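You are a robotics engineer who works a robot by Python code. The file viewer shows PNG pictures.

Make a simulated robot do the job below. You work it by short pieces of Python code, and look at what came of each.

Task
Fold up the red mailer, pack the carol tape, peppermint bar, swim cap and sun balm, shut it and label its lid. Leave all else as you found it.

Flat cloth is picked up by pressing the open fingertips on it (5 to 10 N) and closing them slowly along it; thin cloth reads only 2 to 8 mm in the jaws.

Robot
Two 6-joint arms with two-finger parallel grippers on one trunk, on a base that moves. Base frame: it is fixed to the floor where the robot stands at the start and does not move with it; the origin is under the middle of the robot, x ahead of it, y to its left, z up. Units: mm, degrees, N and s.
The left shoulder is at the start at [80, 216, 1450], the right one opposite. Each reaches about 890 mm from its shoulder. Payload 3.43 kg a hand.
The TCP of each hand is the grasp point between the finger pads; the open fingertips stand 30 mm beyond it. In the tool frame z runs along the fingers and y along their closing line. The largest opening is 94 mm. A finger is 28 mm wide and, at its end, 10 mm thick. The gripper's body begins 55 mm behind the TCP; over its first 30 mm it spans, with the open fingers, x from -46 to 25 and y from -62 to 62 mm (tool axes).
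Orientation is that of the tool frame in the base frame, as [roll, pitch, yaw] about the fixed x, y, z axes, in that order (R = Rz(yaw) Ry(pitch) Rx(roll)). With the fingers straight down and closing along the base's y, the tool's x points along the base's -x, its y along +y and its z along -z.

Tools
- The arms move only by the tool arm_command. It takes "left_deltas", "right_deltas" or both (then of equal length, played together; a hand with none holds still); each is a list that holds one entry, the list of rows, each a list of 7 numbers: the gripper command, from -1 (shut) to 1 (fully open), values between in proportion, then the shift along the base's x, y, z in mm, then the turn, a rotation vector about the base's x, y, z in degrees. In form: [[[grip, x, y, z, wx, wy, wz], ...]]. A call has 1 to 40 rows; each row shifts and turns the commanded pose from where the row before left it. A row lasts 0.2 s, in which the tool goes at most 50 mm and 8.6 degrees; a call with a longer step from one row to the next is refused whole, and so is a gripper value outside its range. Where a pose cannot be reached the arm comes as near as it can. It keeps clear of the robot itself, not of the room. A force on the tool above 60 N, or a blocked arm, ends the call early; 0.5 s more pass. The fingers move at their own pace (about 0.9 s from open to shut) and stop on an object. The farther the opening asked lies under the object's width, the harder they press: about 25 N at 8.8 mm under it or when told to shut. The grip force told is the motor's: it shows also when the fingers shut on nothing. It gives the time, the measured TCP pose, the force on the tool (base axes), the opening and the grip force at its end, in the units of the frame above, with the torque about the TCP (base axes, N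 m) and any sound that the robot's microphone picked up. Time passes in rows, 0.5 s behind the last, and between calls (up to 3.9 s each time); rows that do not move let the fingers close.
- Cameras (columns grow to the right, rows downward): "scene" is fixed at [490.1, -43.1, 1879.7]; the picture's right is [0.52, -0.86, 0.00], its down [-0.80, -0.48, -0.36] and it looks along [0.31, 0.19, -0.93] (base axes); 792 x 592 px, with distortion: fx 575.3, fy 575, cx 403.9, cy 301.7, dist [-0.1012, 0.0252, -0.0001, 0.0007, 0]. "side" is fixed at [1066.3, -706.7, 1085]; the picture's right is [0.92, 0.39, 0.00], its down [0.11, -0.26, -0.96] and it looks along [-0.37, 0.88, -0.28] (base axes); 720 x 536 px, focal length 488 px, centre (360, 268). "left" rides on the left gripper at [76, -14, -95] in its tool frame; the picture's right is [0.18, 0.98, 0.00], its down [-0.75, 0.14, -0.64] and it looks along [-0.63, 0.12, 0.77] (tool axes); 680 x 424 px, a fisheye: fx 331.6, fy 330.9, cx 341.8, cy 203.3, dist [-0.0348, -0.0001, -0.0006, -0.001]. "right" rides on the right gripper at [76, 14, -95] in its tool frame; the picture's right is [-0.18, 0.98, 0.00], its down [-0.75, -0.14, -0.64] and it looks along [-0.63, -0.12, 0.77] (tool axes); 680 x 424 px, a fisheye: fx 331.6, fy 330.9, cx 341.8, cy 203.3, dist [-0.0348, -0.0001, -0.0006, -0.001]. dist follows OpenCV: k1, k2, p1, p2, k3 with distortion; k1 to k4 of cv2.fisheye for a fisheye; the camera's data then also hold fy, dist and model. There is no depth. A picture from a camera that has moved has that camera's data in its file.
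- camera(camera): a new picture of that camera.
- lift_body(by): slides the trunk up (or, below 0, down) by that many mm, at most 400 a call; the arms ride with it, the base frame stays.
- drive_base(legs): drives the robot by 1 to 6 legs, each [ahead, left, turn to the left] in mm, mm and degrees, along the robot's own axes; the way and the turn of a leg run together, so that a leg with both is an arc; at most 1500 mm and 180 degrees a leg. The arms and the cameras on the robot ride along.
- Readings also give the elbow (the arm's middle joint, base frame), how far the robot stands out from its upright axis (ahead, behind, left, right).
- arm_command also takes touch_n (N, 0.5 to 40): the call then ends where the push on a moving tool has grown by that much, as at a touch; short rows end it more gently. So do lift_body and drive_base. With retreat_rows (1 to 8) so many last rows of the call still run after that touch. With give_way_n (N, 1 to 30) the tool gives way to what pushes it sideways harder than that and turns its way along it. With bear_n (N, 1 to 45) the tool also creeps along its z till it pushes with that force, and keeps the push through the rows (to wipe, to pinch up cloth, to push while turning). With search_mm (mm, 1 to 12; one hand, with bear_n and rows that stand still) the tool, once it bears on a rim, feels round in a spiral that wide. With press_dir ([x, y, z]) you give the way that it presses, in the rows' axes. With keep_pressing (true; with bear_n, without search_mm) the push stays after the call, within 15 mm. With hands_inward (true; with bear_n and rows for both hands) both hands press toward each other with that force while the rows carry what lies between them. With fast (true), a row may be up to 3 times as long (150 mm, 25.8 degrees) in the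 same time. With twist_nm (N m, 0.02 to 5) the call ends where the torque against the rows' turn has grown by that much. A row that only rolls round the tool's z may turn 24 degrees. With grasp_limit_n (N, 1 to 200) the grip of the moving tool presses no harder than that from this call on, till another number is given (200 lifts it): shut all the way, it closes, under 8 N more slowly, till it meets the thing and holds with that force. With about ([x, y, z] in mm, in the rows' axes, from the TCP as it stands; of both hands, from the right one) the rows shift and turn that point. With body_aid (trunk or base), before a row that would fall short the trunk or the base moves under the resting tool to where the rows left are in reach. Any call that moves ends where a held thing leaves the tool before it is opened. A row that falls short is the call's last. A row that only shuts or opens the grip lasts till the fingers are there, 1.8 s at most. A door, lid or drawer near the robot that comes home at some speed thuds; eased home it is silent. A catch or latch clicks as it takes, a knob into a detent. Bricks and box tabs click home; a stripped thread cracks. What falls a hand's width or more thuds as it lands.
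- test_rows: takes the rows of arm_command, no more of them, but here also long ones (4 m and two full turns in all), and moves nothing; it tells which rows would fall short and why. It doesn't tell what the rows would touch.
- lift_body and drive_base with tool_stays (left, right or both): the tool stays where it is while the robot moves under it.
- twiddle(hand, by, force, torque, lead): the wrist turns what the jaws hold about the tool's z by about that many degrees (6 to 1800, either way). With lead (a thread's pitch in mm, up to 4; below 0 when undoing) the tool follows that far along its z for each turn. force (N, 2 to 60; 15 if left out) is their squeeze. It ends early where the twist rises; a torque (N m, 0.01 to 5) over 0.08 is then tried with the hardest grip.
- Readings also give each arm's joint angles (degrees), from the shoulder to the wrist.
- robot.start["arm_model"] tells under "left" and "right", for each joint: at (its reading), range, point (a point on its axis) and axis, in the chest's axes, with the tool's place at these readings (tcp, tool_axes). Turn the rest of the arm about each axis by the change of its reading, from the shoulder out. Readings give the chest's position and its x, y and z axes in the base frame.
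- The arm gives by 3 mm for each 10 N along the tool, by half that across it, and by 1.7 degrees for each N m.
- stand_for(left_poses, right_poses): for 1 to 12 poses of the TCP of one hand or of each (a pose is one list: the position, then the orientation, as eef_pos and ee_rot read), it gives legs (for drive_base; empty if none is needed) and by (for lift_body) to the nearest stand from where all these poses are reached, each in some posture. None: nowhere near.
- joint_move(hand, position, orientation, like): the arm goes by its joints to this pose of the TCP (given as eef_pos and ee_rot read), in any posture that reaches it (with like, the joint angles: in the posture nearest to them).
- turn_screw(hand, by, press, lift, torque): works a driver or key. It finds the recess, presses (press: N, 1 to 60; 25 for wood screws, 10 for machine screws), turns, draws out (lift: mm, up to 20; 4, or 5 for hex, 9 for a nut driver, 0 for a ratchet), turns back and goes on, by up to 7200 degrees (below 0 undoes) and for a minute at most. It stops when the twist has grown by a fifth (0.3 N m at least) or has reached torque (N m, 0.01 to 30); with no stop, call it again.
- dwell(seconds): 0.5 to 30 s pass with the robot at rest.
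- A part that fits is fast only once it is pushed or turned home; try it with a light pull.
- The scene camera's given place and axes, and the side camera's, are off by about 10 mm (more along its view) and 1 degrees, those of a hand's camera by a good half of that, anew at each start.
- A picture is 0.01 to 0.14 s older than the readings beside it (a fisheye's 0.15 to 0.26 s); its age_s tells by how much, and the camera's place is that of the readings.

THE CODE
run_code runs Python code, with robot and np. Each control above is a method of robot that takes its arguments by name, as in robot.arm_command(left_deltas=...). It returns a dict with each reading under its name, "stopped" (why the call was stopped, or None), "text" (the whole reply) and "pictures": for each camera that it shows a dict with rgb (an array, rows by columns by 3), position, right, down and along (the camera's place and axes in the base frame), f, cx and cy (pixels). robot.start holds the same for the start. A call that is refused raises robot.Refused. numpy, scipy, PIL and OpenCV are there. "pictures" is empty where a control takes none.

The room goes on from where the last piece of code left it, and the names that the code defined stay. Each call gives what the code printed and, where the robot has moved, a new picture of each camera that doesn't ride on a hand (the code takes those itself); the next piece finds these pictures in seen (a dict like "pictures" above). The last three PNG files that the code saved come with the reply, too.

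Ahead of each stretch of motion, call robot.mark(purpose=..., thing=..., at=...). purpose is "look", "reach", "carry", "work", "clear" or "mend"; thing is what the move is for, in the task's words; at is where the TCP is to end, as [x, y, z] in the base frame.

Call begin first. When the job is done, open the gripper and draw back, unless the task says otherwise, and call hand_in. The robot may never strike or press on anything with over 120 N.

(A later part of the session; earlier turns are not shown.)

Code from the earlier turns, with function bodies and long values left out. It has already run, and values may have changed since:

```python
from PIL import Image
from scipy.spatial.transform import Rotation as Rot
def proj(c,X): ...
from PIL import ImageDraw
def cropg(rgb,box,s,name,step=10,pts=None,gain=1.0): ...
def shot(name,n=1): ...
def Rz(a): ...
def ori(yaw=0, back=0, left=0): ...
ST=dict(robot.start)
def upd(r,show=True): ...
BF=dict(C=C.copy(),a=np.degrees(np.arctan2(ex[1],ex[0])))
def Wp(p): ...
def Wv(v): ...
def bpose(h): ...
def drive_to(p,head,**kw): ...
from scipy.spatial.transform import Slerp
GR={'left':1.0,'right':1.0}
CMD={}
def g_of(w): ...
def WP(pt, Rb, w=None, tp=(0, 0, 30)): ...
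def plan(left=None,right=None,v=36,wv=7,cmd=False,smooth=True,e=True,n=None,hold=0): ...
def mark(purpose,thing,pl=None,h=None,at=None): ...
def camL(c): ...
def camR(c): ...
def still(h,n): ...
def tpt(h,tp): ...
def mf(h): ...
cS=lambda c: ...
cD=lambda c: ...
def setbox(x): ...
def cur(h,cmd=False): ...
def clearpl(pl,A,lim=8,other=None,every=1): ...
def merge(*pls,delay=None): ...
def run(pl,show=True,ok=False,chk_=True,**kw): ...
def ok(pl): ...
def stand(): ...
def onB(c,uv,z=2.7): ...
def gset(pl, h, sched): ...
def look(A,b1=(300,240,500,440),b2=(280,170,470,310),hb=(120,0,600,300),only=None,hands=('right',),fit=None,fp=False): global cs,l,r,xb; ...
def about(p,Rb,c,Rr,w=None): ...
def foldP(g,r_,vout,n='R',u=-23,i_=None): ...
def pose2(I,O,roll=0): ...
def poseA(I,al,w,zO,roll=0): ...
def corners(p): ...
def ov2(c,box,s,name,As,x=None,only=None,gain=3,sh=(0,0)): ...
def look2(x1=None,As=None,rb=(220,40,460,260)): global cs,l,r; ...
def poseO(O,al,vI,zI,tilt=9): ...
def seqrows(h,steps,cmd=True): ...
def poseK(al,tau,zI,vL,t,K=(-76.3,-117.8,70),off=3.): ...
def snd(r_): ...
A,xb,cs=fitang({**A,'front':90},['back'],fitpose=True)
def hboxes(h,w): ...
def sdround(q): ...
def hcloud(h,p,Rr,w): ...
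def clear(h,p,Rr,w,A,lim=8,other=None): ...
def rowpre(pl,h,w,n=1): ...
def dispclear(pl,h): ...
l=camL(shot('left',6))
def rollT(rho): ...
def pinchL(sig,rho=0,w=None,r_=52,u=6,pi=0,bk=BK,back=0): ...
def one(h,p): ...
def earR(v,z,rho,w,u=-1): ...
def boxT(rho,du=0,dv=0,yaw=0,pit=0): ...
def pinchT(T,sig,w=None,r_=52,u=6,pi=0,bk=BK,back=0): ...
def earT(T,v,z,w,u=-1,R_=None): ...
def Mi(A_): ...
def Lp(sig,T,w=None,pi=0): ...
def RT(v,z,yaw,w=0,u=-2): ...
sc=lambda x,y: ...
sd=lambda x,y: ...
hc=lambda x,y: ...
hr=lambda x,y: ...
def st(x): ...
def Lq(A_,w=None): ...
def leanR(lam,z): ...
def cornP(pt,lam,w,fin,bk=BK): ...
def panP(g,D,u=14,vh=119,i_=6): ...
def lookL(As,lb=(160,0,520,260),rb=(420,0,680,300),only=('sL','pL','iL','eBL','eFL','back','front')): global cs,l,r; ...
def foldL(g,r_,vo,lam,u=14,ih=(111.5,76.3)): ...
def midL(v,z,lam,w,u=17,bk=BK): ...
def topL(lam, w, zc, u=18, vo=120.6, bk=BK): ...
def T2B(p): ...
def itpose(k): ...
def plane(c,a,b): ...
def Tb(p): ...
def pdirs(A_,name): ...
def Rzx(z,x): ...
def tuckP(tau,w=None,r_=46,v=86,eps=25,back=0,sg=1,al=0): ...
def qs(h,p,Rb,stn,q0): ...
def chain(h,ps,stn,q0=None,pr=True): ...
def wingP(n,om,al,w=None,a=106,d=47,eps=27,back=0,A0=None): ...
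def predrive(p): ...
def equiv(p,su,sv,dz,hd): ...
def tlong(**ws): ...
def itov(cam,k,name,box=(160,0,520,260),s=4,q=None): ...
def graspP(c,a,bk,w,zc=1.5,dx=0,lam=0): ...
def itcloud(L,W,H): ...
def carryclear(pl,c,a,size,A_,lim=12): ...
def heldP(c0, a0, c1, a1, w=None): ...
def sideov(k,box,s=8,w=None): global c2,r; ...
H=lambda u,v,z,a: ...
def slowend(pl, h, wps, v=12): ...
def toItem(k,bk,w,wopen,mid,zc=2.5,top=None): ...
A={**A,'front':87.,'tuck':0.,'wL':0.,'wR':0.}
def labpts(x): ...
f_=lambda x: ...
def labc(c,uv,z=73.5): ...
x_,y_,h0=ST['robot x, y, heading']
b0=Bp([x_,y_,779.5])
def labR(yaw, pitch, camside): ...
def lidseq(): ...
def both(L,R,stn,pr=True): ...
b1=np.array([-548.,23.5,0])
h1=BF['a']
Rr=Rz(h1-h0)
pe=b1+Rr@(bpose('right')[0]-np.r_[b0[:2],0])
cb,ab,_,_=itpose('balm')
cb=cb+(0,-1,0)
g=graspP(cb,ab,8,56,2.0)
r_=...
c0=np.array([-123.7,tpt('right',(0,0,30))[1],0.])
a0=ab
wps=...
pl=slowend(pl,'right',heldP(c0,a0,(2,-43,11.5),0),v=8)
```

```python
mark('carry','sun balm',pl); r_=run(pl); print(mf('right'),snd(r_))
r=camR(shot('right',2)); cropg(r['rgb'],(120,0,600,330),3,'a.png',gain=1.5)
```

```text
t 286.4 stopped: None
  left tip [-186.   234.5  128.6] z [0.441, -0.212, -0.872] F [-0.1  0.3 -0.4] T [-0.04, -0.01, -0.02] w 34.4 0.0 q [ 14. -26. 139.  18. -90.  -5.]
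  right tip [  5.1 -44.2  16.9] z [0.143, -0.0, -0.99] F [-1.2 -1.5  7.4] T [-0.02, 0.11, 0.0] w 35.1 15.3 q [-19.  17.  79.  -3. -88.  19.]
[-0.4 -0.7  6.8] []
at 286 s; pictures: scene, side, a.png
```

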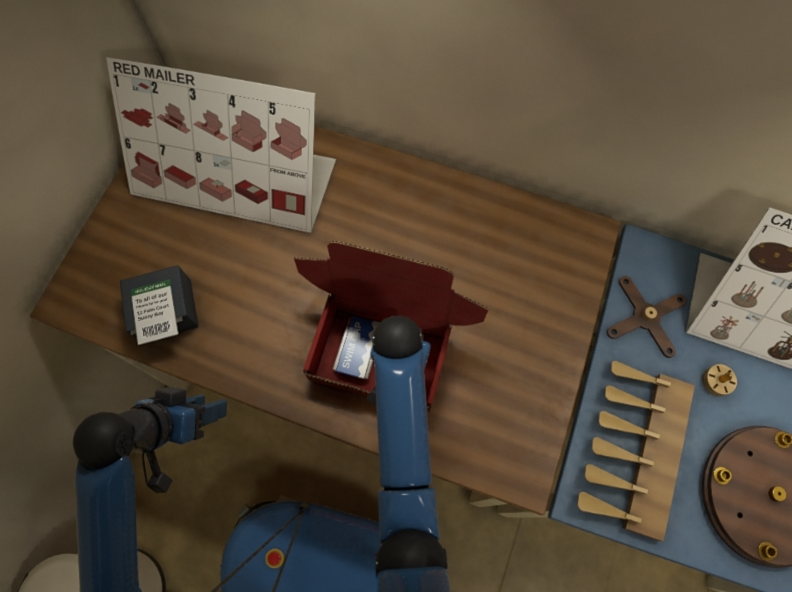

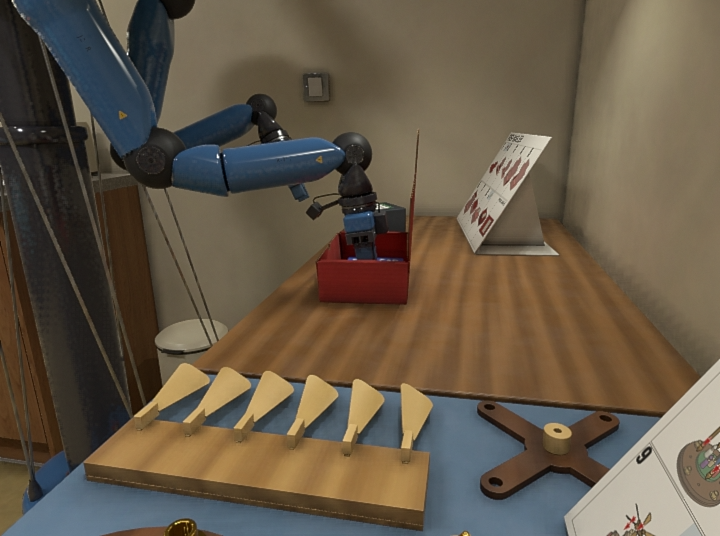

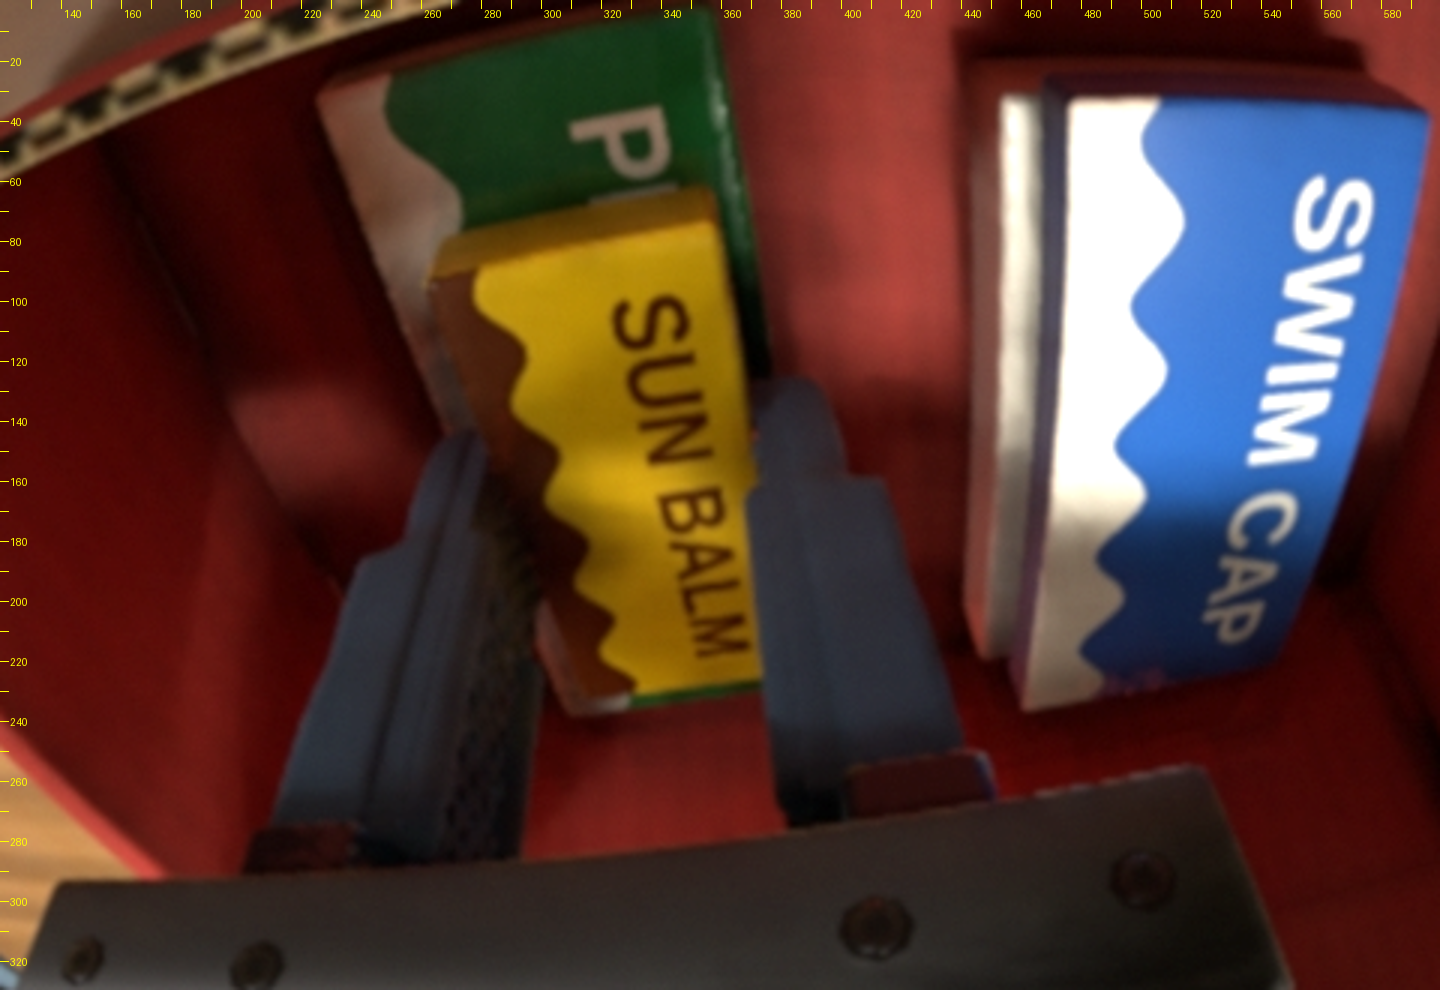

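```python
A=look(A,(280,225,510,425),(290,115,450,315),fit=['back','lid','front','tuck','wL','wR'],fp=True,only=('back','lid','tuck','wL','wR','front','sR','sL','pR','pL'))
```

```text
{'back': 87.7, 'lid': 0.9, 'front': 90.4, 'tuck': -0.9, 'wL': 0.7, 'wR': -0.4} [-12.7, -38.6, 4.9]
at 286 s; pictures: a.png, b.png, c.png
```

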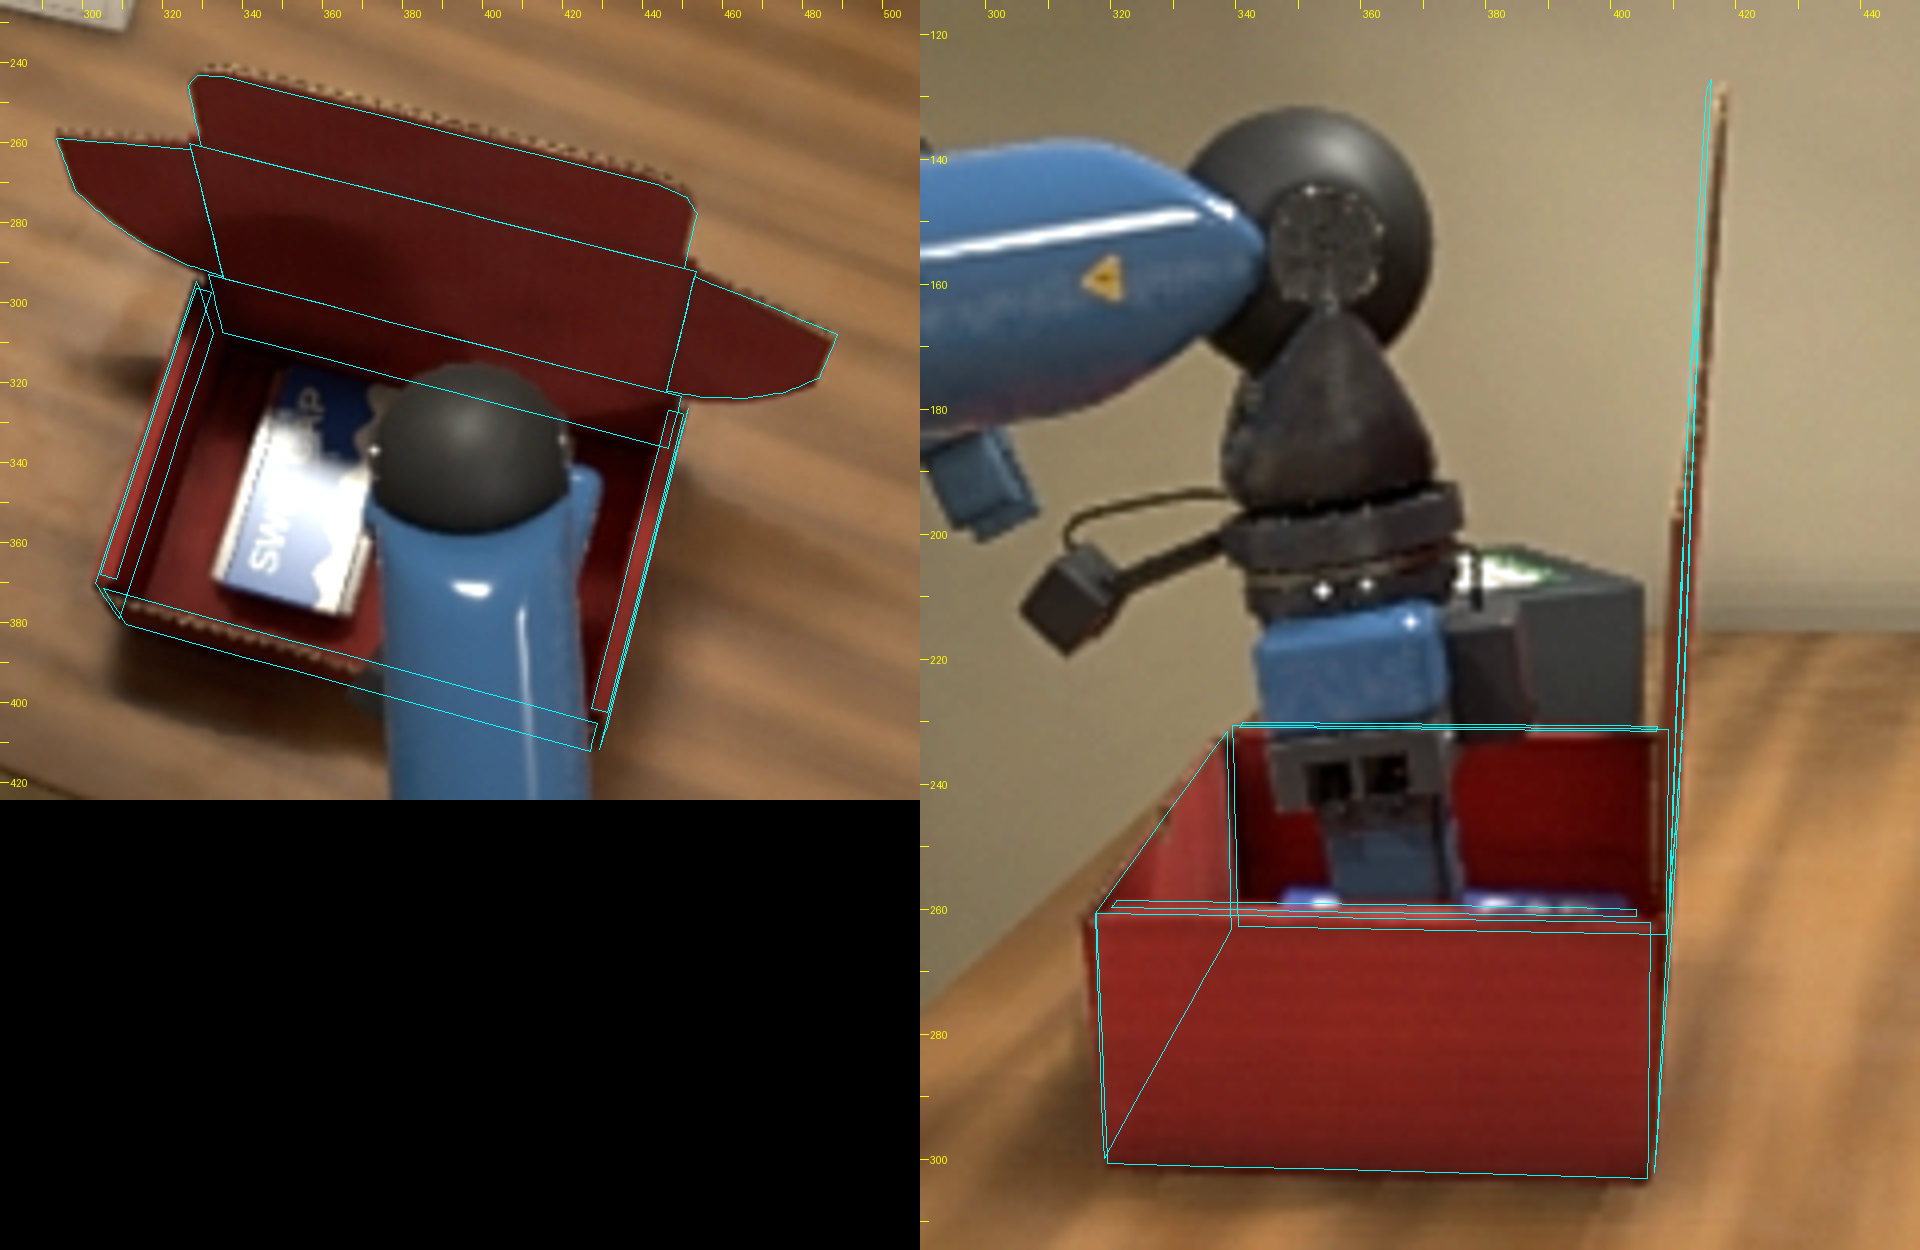

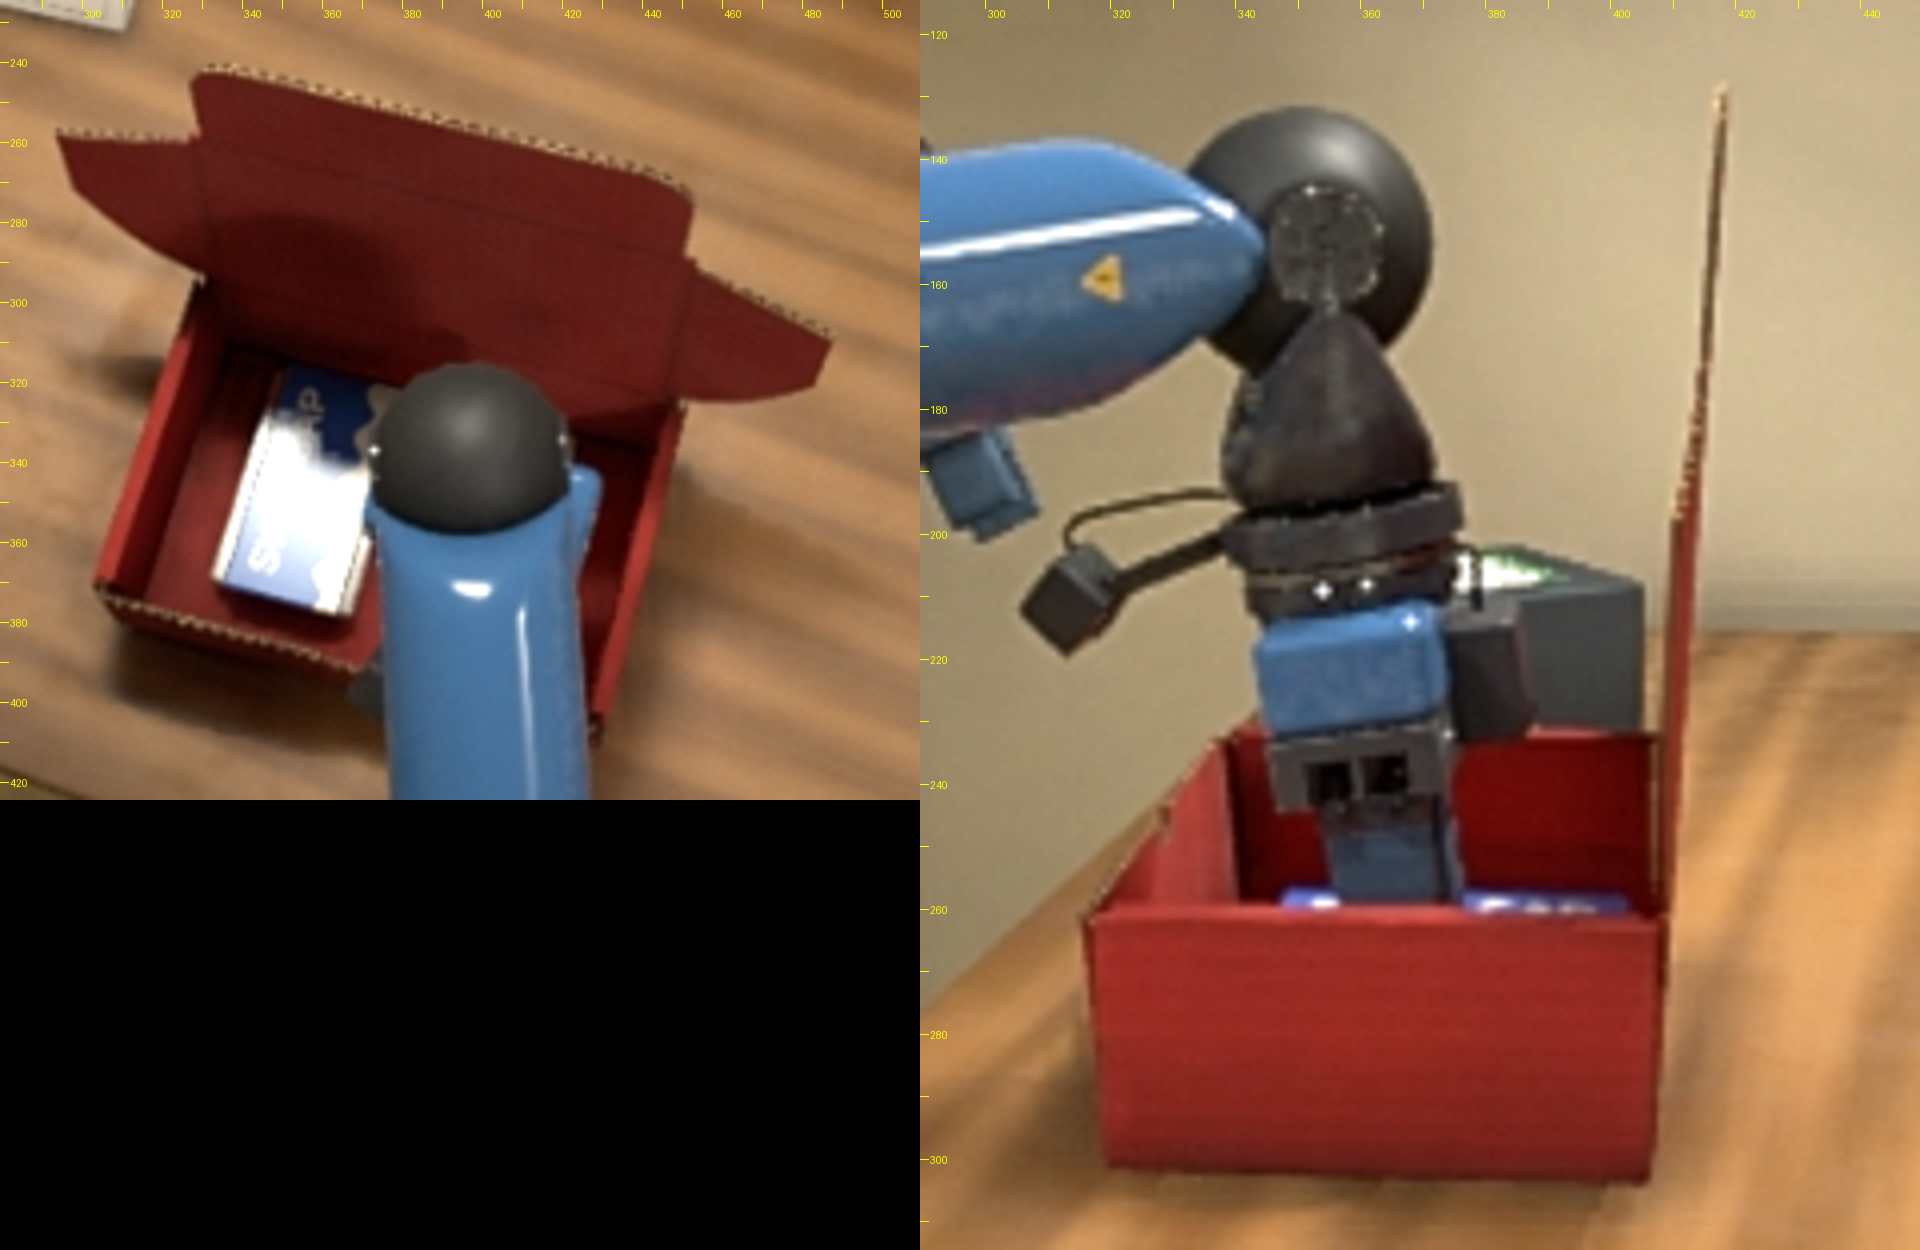

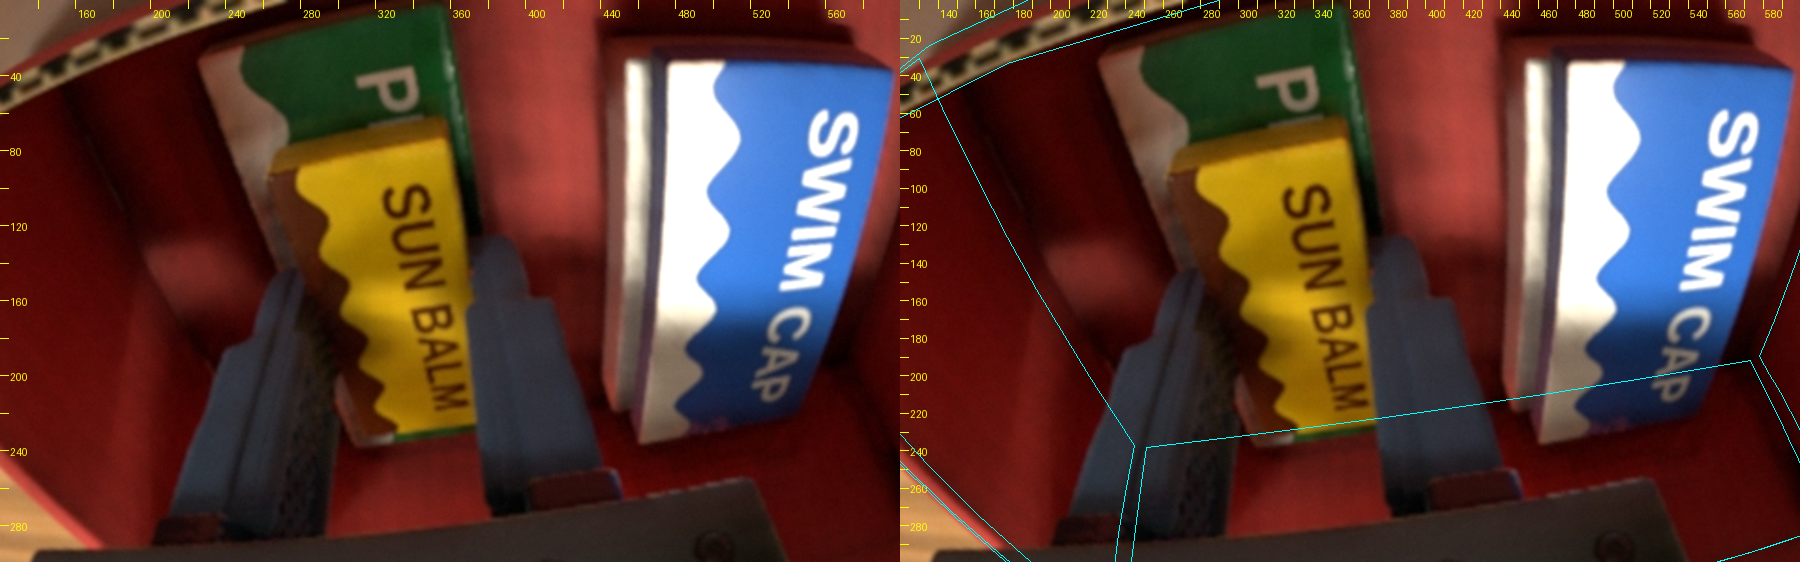

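```python
setbox([-11.5,-37.8,4.9]); T2B_=None
A={**A,'back':87.7,'lid':0.,'tuck':0.,'wL':0.,'wR':0.,'front':87.}
def swing(p,c,ang): return about(p[0],p[1],c,Rz(ang),p[2])
pm_,Rm_=cur('right',True); t=pm_+30*Rm_[:,2]
preR=wingP('R',4,0,30,back=62); preL=tuckP(0,30,back=58)
wR=[WP((t[0]-2,t[1],t[2]+30),Rm_,46),WP((t[0]-5,t[1]-8,92),ori(4,8,-3),46),WP((2,-125,125),ori(32,8,-18)),WP((35,-200,165),Rz(-22)@wingP('R',0,0,eps=44)[1]),preR]
wL=[WP((-70,215,200),Rz(-35)@ori(70,0,0)@np.eye(3) if False else Slerp([0,1],Rot.from_matrix([bpose('left')[1],swing(preL,preL[0],35)[1]]))(0.55).as_matrix()),WP((35,165,262),swing(preL,preL[0],14)[1]),preL]
pR=plan(right=wR,v=42,wv=7.5,cmd=True); n=len(pR['rows']['right']); pR=gset(pR,'right',[(0,46),(n//2,30)])
pR['rows']['right']=[[g_of(46),0,0,2.,0,0,0]]+[[pR['rows']['right'][0][0],*(np.array(pR['rows']['right'][0][1:4])-[0,0,2.]),*pR['rows']['right'][0][4:]]]+pR['rows']['right'][1:]
P_,R_,G_=pR['sm']['right']; pR['sm']['right']=(np.r_[P_[:1],P_[:1]+[0,0,2],P_[1:]],np.r_[R_[:1],R_],np.r_[G_[:1],G_[1:2],G_[1:]])
pL=gset(plan(left=wL,n=n+1),'left',[(0,34.4),(n//2,30)])
pl=merge(pL,pR); print(n,len(pl['rows']['left']),ok(pl)); clearpl(pl,A,14)
stn=(*stand(),0)
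for h in('left','right'): chain(h,list(zip(*pl['sm'][h][:2]))[::2],stn)
print(np.round([p+30*R[:,2] for p,R in zip(*pl['sm']['right'][:2])]).tolist())
```

```text
17 18 True
right 0 [  5. -42.  14.] [(10, 'tip-', 'base'), (12, 'tip-', 'table')]
right 1 [  5. -42.  16.] [(12, 'tip+', 'base')]
right 17 [  75. -186.  193.] [(13, 'tip-', 'wR')]
   left [14, -26, 139, 18, -89, -4] [16, -20, 137, 22, -97, 7] [17, -12, 133, 28, -105, 24] [19, -6, 128, 35, -109, 41] [20, 0, 123, 43, -110, 58] [20, 6, 116, 50, -110, 75] [20, 12, 108, 58, -110, 91] [18, 18, 98, 65, -106, 106] [13, 28, 83, 69, -105, 110] [8, 37, 70, 68, -105, 104]
   right [-19, 17, 79, -3, -88, 19] [-19, 17, 82, -3, -91, 18] [-15, 16, 95, 2, -102, 8] [-7, 15, 99, 11, -103, -11] [2, 15, 99, 20, -106, -29] [10, 15, 99, 29, -104, -46] [18, 17, 94, 40, -104, -62] [21, 22, 86, 50, -104, -76] [22, 31, 67, 59, -107, -86] [21, 38, 54, 62, -107, -94]
[[5.0, -42.0, 14.0], [5.0, -42.0, 16.0], [4.0, -42.0, 33.0], [1.0, -45.0, 77.0], [0.0, -55.0, 99.0], [1.0, -71.0, 108.0], [1.0, -91.0, 114.0], [2.0, -110.0, 120.0], [2.0, -127.0, 126.0], [6.0, -144.0, 133.0], [10.0, -162.0, 139.0], [16.0, -178.0, 146.0], [22.0, -191.0, 153.0], [30.0, -199.0, 160.0], [37.0, -199.0, 168.0], [49.0, -196.0, 177.0], [64.0, -192.0, 186.0], [75.0, -186.0, 193.0], [80.0, -183.0, 196.0]]
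at 286 s; pictures: scene, side
```

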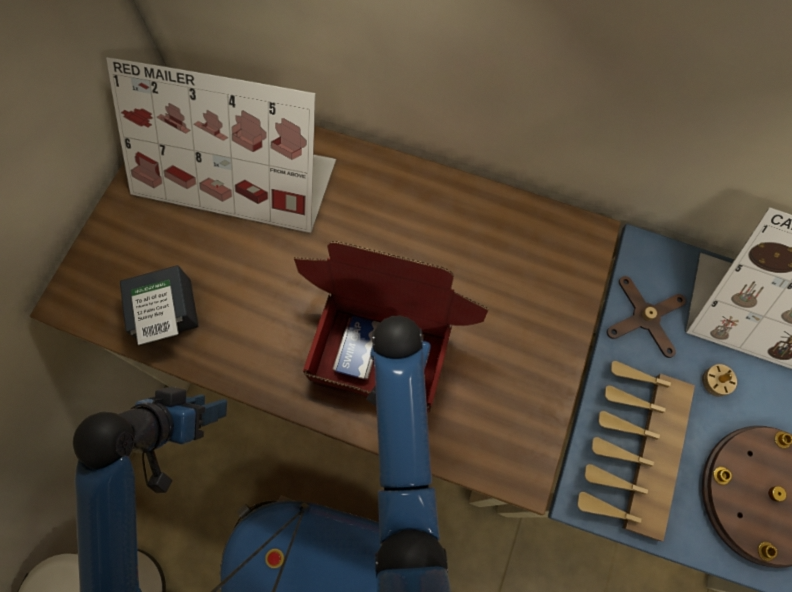

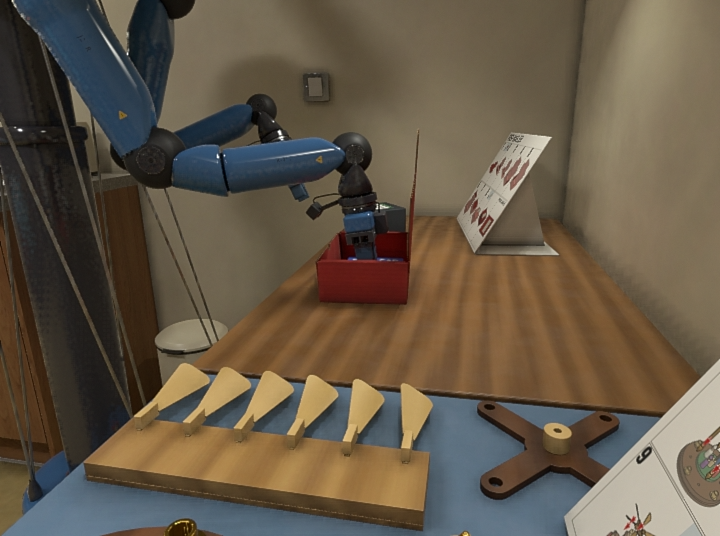

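```python
c1=cS(shot('scene',1)); print('card foot',onB(c1,(132,196),0).round(),onB(c1,(310,229),0).round())
rw=pl['rows']['right']; rw[0][0]=GR['right']; pl['rows']['right']=[rw[0],[g_of(46),0,0,0,0,0,0]]+rw[1:]
pl['rows']['left']=[[GR['left'],0,0,0,0,0,0]]+pl['rows']['left']
rw=pl['rows']['left']; print([np.round(x,1).tolist() for x in rw[:3]])
# left starts only behind the opening row, so that this row waits for the fingers
pL=gset(plan(left=wL,n=n),'left',[(0,34.4),(n//2,30)]); pl['rows']['left']=[[GR['left'],0,0,0,0,0,0]]*2+pL['rows']['left']; pl['sm']['left']=pL['sm']['left']
print({h:len(v) for h,v in pl['rows'].items()},ok(pl))
if len(pl['rows']['left'])==len(pl['rows']['right']):
    mark('reach','red mailer',pl,'right'); r_=run(pl); print(snd(r_))
    l=camL(shot('left',2)); r=camR(shot('right',2))
    ov2(l,(140,0,540,300),3,'a.png',[A],None,('tuck','lid','wL'),gain=1.5); ov2(r,(140,0,540,300),3,'b.png',[A],None,('tuck','lid','wR'),gain=1.5); ov2(cS(shot('scene',2)),(270,200,540,425),5,'c.png',[A],None,('tuck','lid','wR','wL','front'),gain=1.6)
```

```text
card foot [209. 635.   0.] [233. 221.   0.]
[[-0.3, 0.0, 0.0, 0.0, 0.0, 0.0, 0.0], [-0.3, 4.8, 1.4, 3.1, -2.8, 0.9, 2.4], [-0.3, 11.2, 3.1, 7.1, -6.2, 2.0, 5.2]]
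Traceback (most recent call last):
  File "code201", line 7, in <module>
    print({h:len(v) for h,v in pl['rows'].items()},ok(pl))
                                                   ~~^^^^
  File "code57", line 3, in ok
    try: test(pl); return True
         ~~~~^^^^
  File "code55", line 4, in test
    r=robot.test_rows(**{h+'_deltas':[rw[:40]] for h,rw in pl['rows'].items()})
Refused: give rows for one hand, or as many for the one as for the other
at 286 s; pictures: none, as the robot has not moved
```

```python
print({h:len(v) for h,v in pl['rows'].items()},n,len(pL['rows']['left']))
pL=gset(plan(left=wL,n=len(pl['rows']['right'])-2),'left',[(0,34.4),(n//2,30)]); print(len(pL['rows']['left']))
k=len(pL['rows']['left'])+2-len(pl['rows']['right'])
pl['rows']['left']=[[GR['left'],0,0,0,0,0,0]]*2+pL['rows']['left']; pl['sm']['left']=pL['sm']['left']; pl['rows']['right']=pl['rows']['right']+[[pl['rows']['right'][-1][0],0,0,0,0,0,0]]*k
print({h:len(v) for h,v in pl['rows'].items()},ok(pl)); print(np.round(pl['rows']['right'],1)[[0,1,2,3,-2,-1]],np.array(pl['rows']['right'])[:,1:4].sum(0),Wv(pl['sm']['right'][0][-1]-pl['sm']['right'][0][0]))
```

```text
{'left': 20, 'right': 19} 17 18
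18
{'left': 20, 'right': 20} True
[[-0.4  0.   0.   2.   0.   0.   0. ]
 [-0.   0.   0.   0.   0.   0.   0. ]
 [-0.  -1.2 -0.3 16.3  0.   0.   0. ]
 [-0.  -1.6 -5.  44.4  1.4  0.3  2.6]
 [-0.4  4.8  4.1  2.3  1.5  0.1  1.6]
 [-0.4  0.   0.   0.   0.   0.   0. ]] [ 122.9 -139.   165.9] [ 122.9 -139.   165.9]
at 286 s; pictures: scene, side
```

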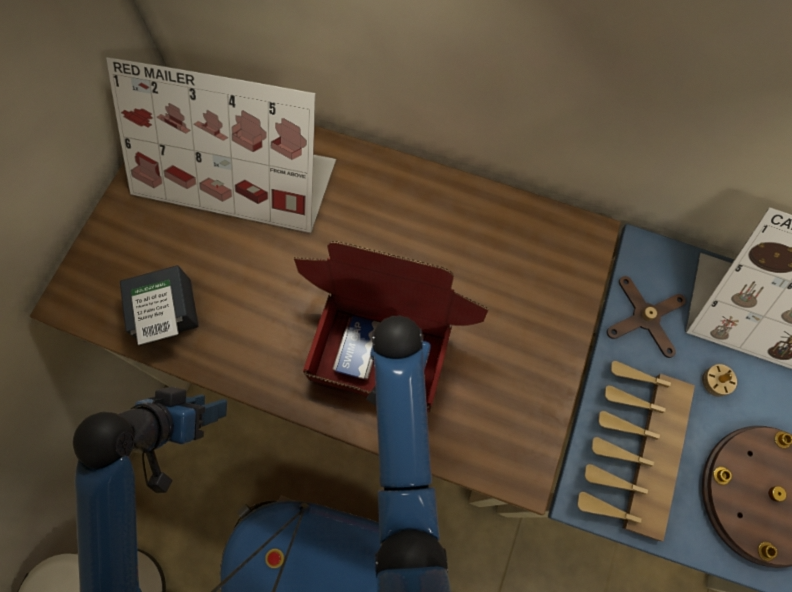

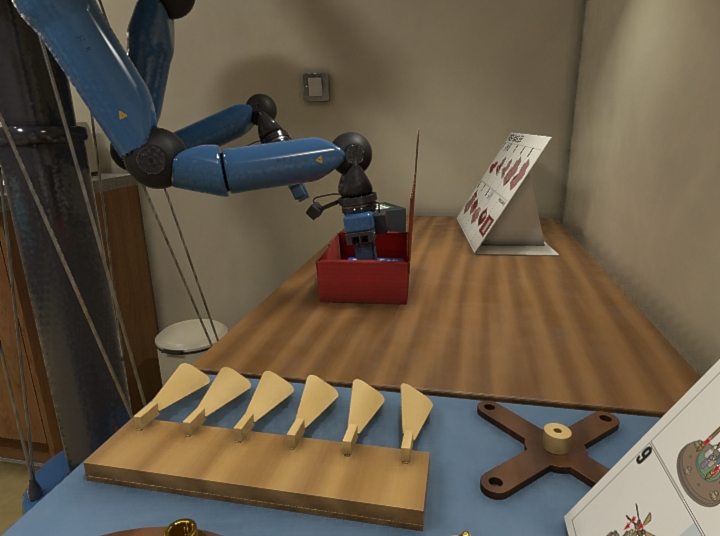

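```python
mark('reach','red mailer',pl,'right'); r_=run(pl); print(snd(r_))
def lk3(A_,ol=('tuck','lid','wL'),orr=('tuck','lid','wR'),lb=(140,0,540,300),rb=(140,0,540,300),g=1.5):
    global l,r,cs
    l=camL(shot('left',2)); r=camR(shot('right',2)); cs=[cS(shot('scene',2)),cD(shot('side',2))]; As=A_ if isinstance(A_,list) else [A_]
    ov2(l,lb,1200/(lb[2]-lb[0]),'a.png',As,None,ol,gain=g); ov2(r,rb,1200/(rb[2]-rb[0]),'b.png',As,None,orr,gain=g); on=('tuck','lid','wR','wL','front','sR','sL')
    ov2(cs[0],(270,205,520,425),4,'c.png',As,None,on,gain=1.6); a=np.array(Image.open('c.png')); ov2(cs[1],(270,100,490,320),4,'c.png',As,None,on,gain=1.5); Image.fromarray(np.hstack([a,np.array(Image.open('c.png'))])).save('c.png')
lk3(A)
```

```text
t 291.7 stopped: None
  left tip [ 89.8 112.2 282.2] z [-0.015, -0.908, -0.418] F [ 0.2  0.3 -0.6] T [0.02, -0.02, 0.02] w 29.5 0.0 q [   9.   37.   70.   68. -106.  104.]
  right tip [  80.4 -186.   195.9] z [0.047, 0.888, -0.457] F [ 0.5  0.5 -0.4] T [-0.0, 0.03, -0.01] w 30.2 0.1 q [  21.   38.   54.   62. -107.  -94.]
[]
at 292 s; pictures: scene, side, a.png, b.png, c.png
```

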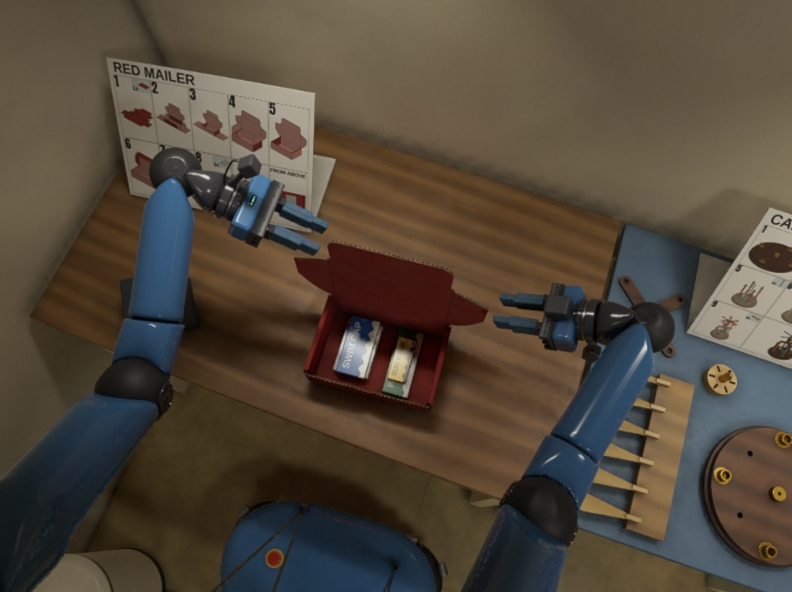

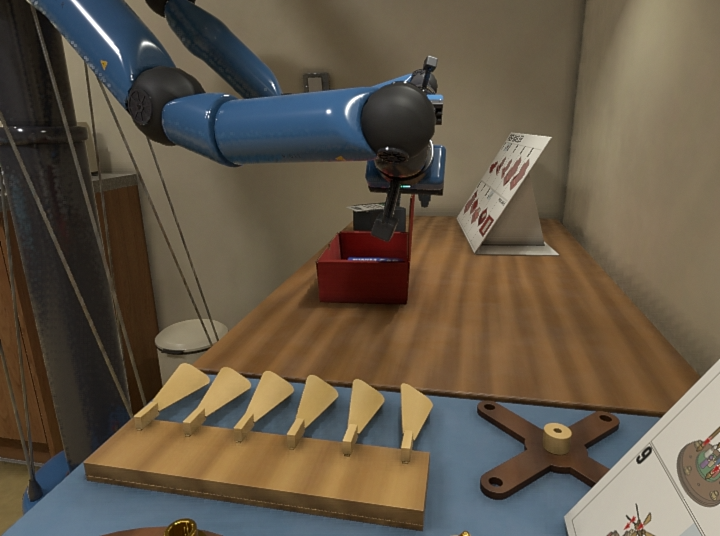

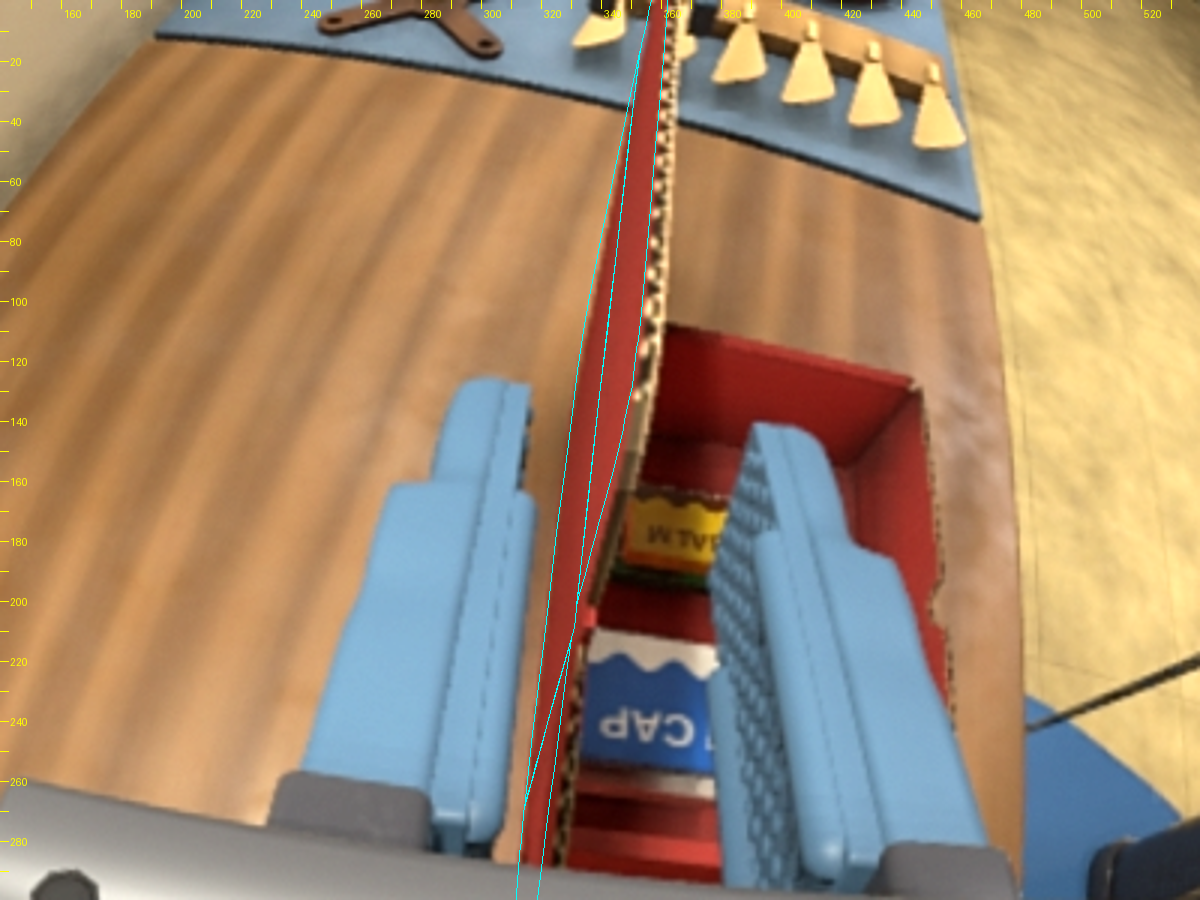

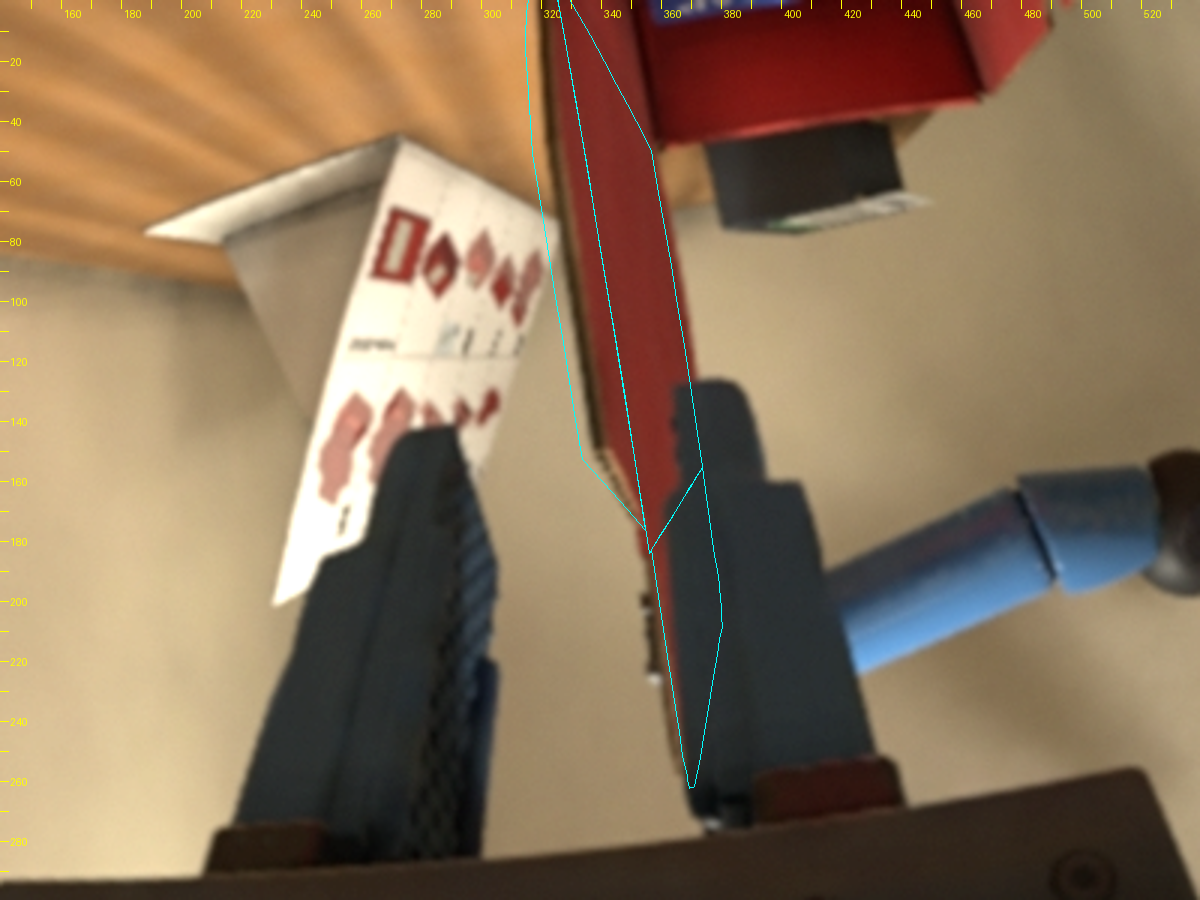

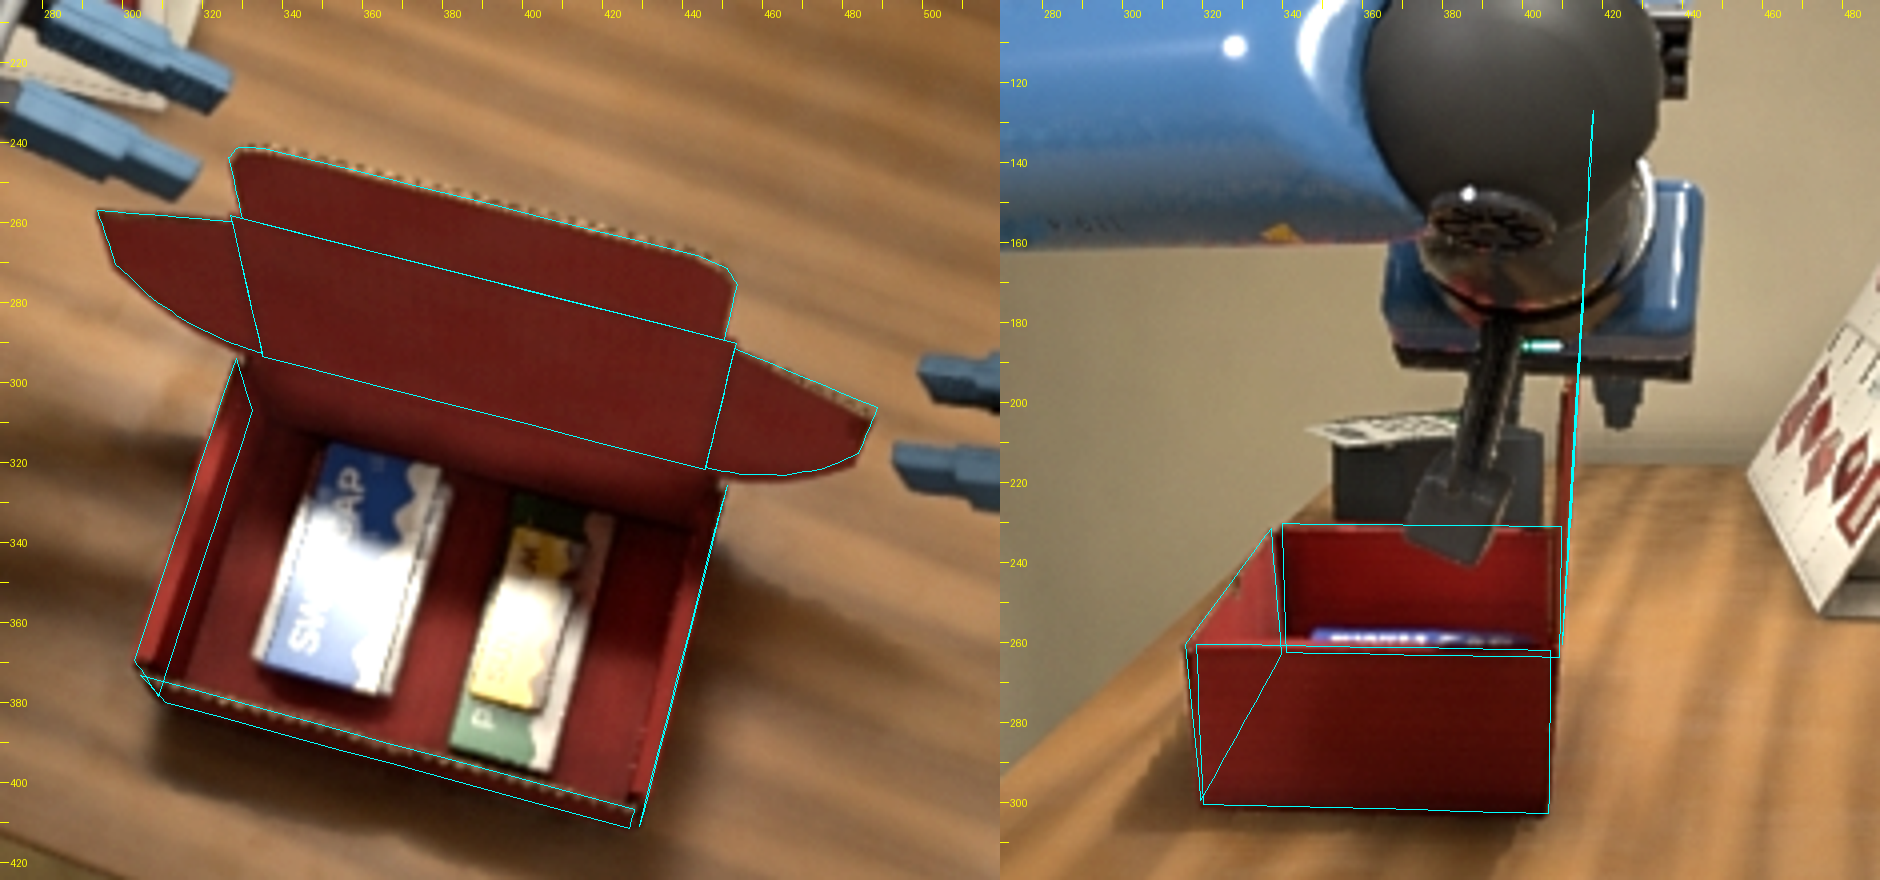

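```python
def tipov(c,h,name,box,s,A_,only,gain=1.5):
    ov2(c,box,s,name,[A_],None,only,gain=gain); im=Image.open(name); d=ImageDraw.Draw(im); w=ST[h+'_grip_width']
    for y in(w/2,-w/2):
        for P_ in [(14,y,30),(-14,y,30),(14,y-2.5*np.sign(y),5),(14,y-2.5*np.sign(y),-45)]:
            x,y_=(proj(c,[Wp(tpt(h,P_))])[0]-box[:2]+.5)*s; d.ellipse([x-4,y_-4,x+4,y_+4],outline='yellow')
    im.save(name)
tipov(l,'left','a.png',(270,100,430,300),6,A,('tuck','wL')); tipov(r,'right','b.png',(260,0,420,230),6,A,('tuck','wR'),gain=2)
for h in('left','right'): print(h,(bpose(h)[0]-cur(h,True)[0]).round(1),np.degrees(Rot.from_matrix(bpose(h)[1]@cur(h,True)[1].T).as_rotvec()).round(2))
```

```text
left [0.8 0.9 1.8] [-0.3 -0.4 -0.1]
right [ 0.  -2.5 -0.3] [-0.1 -0.2 -0.1]
at 292 s; pictures: a.png, b.png
```

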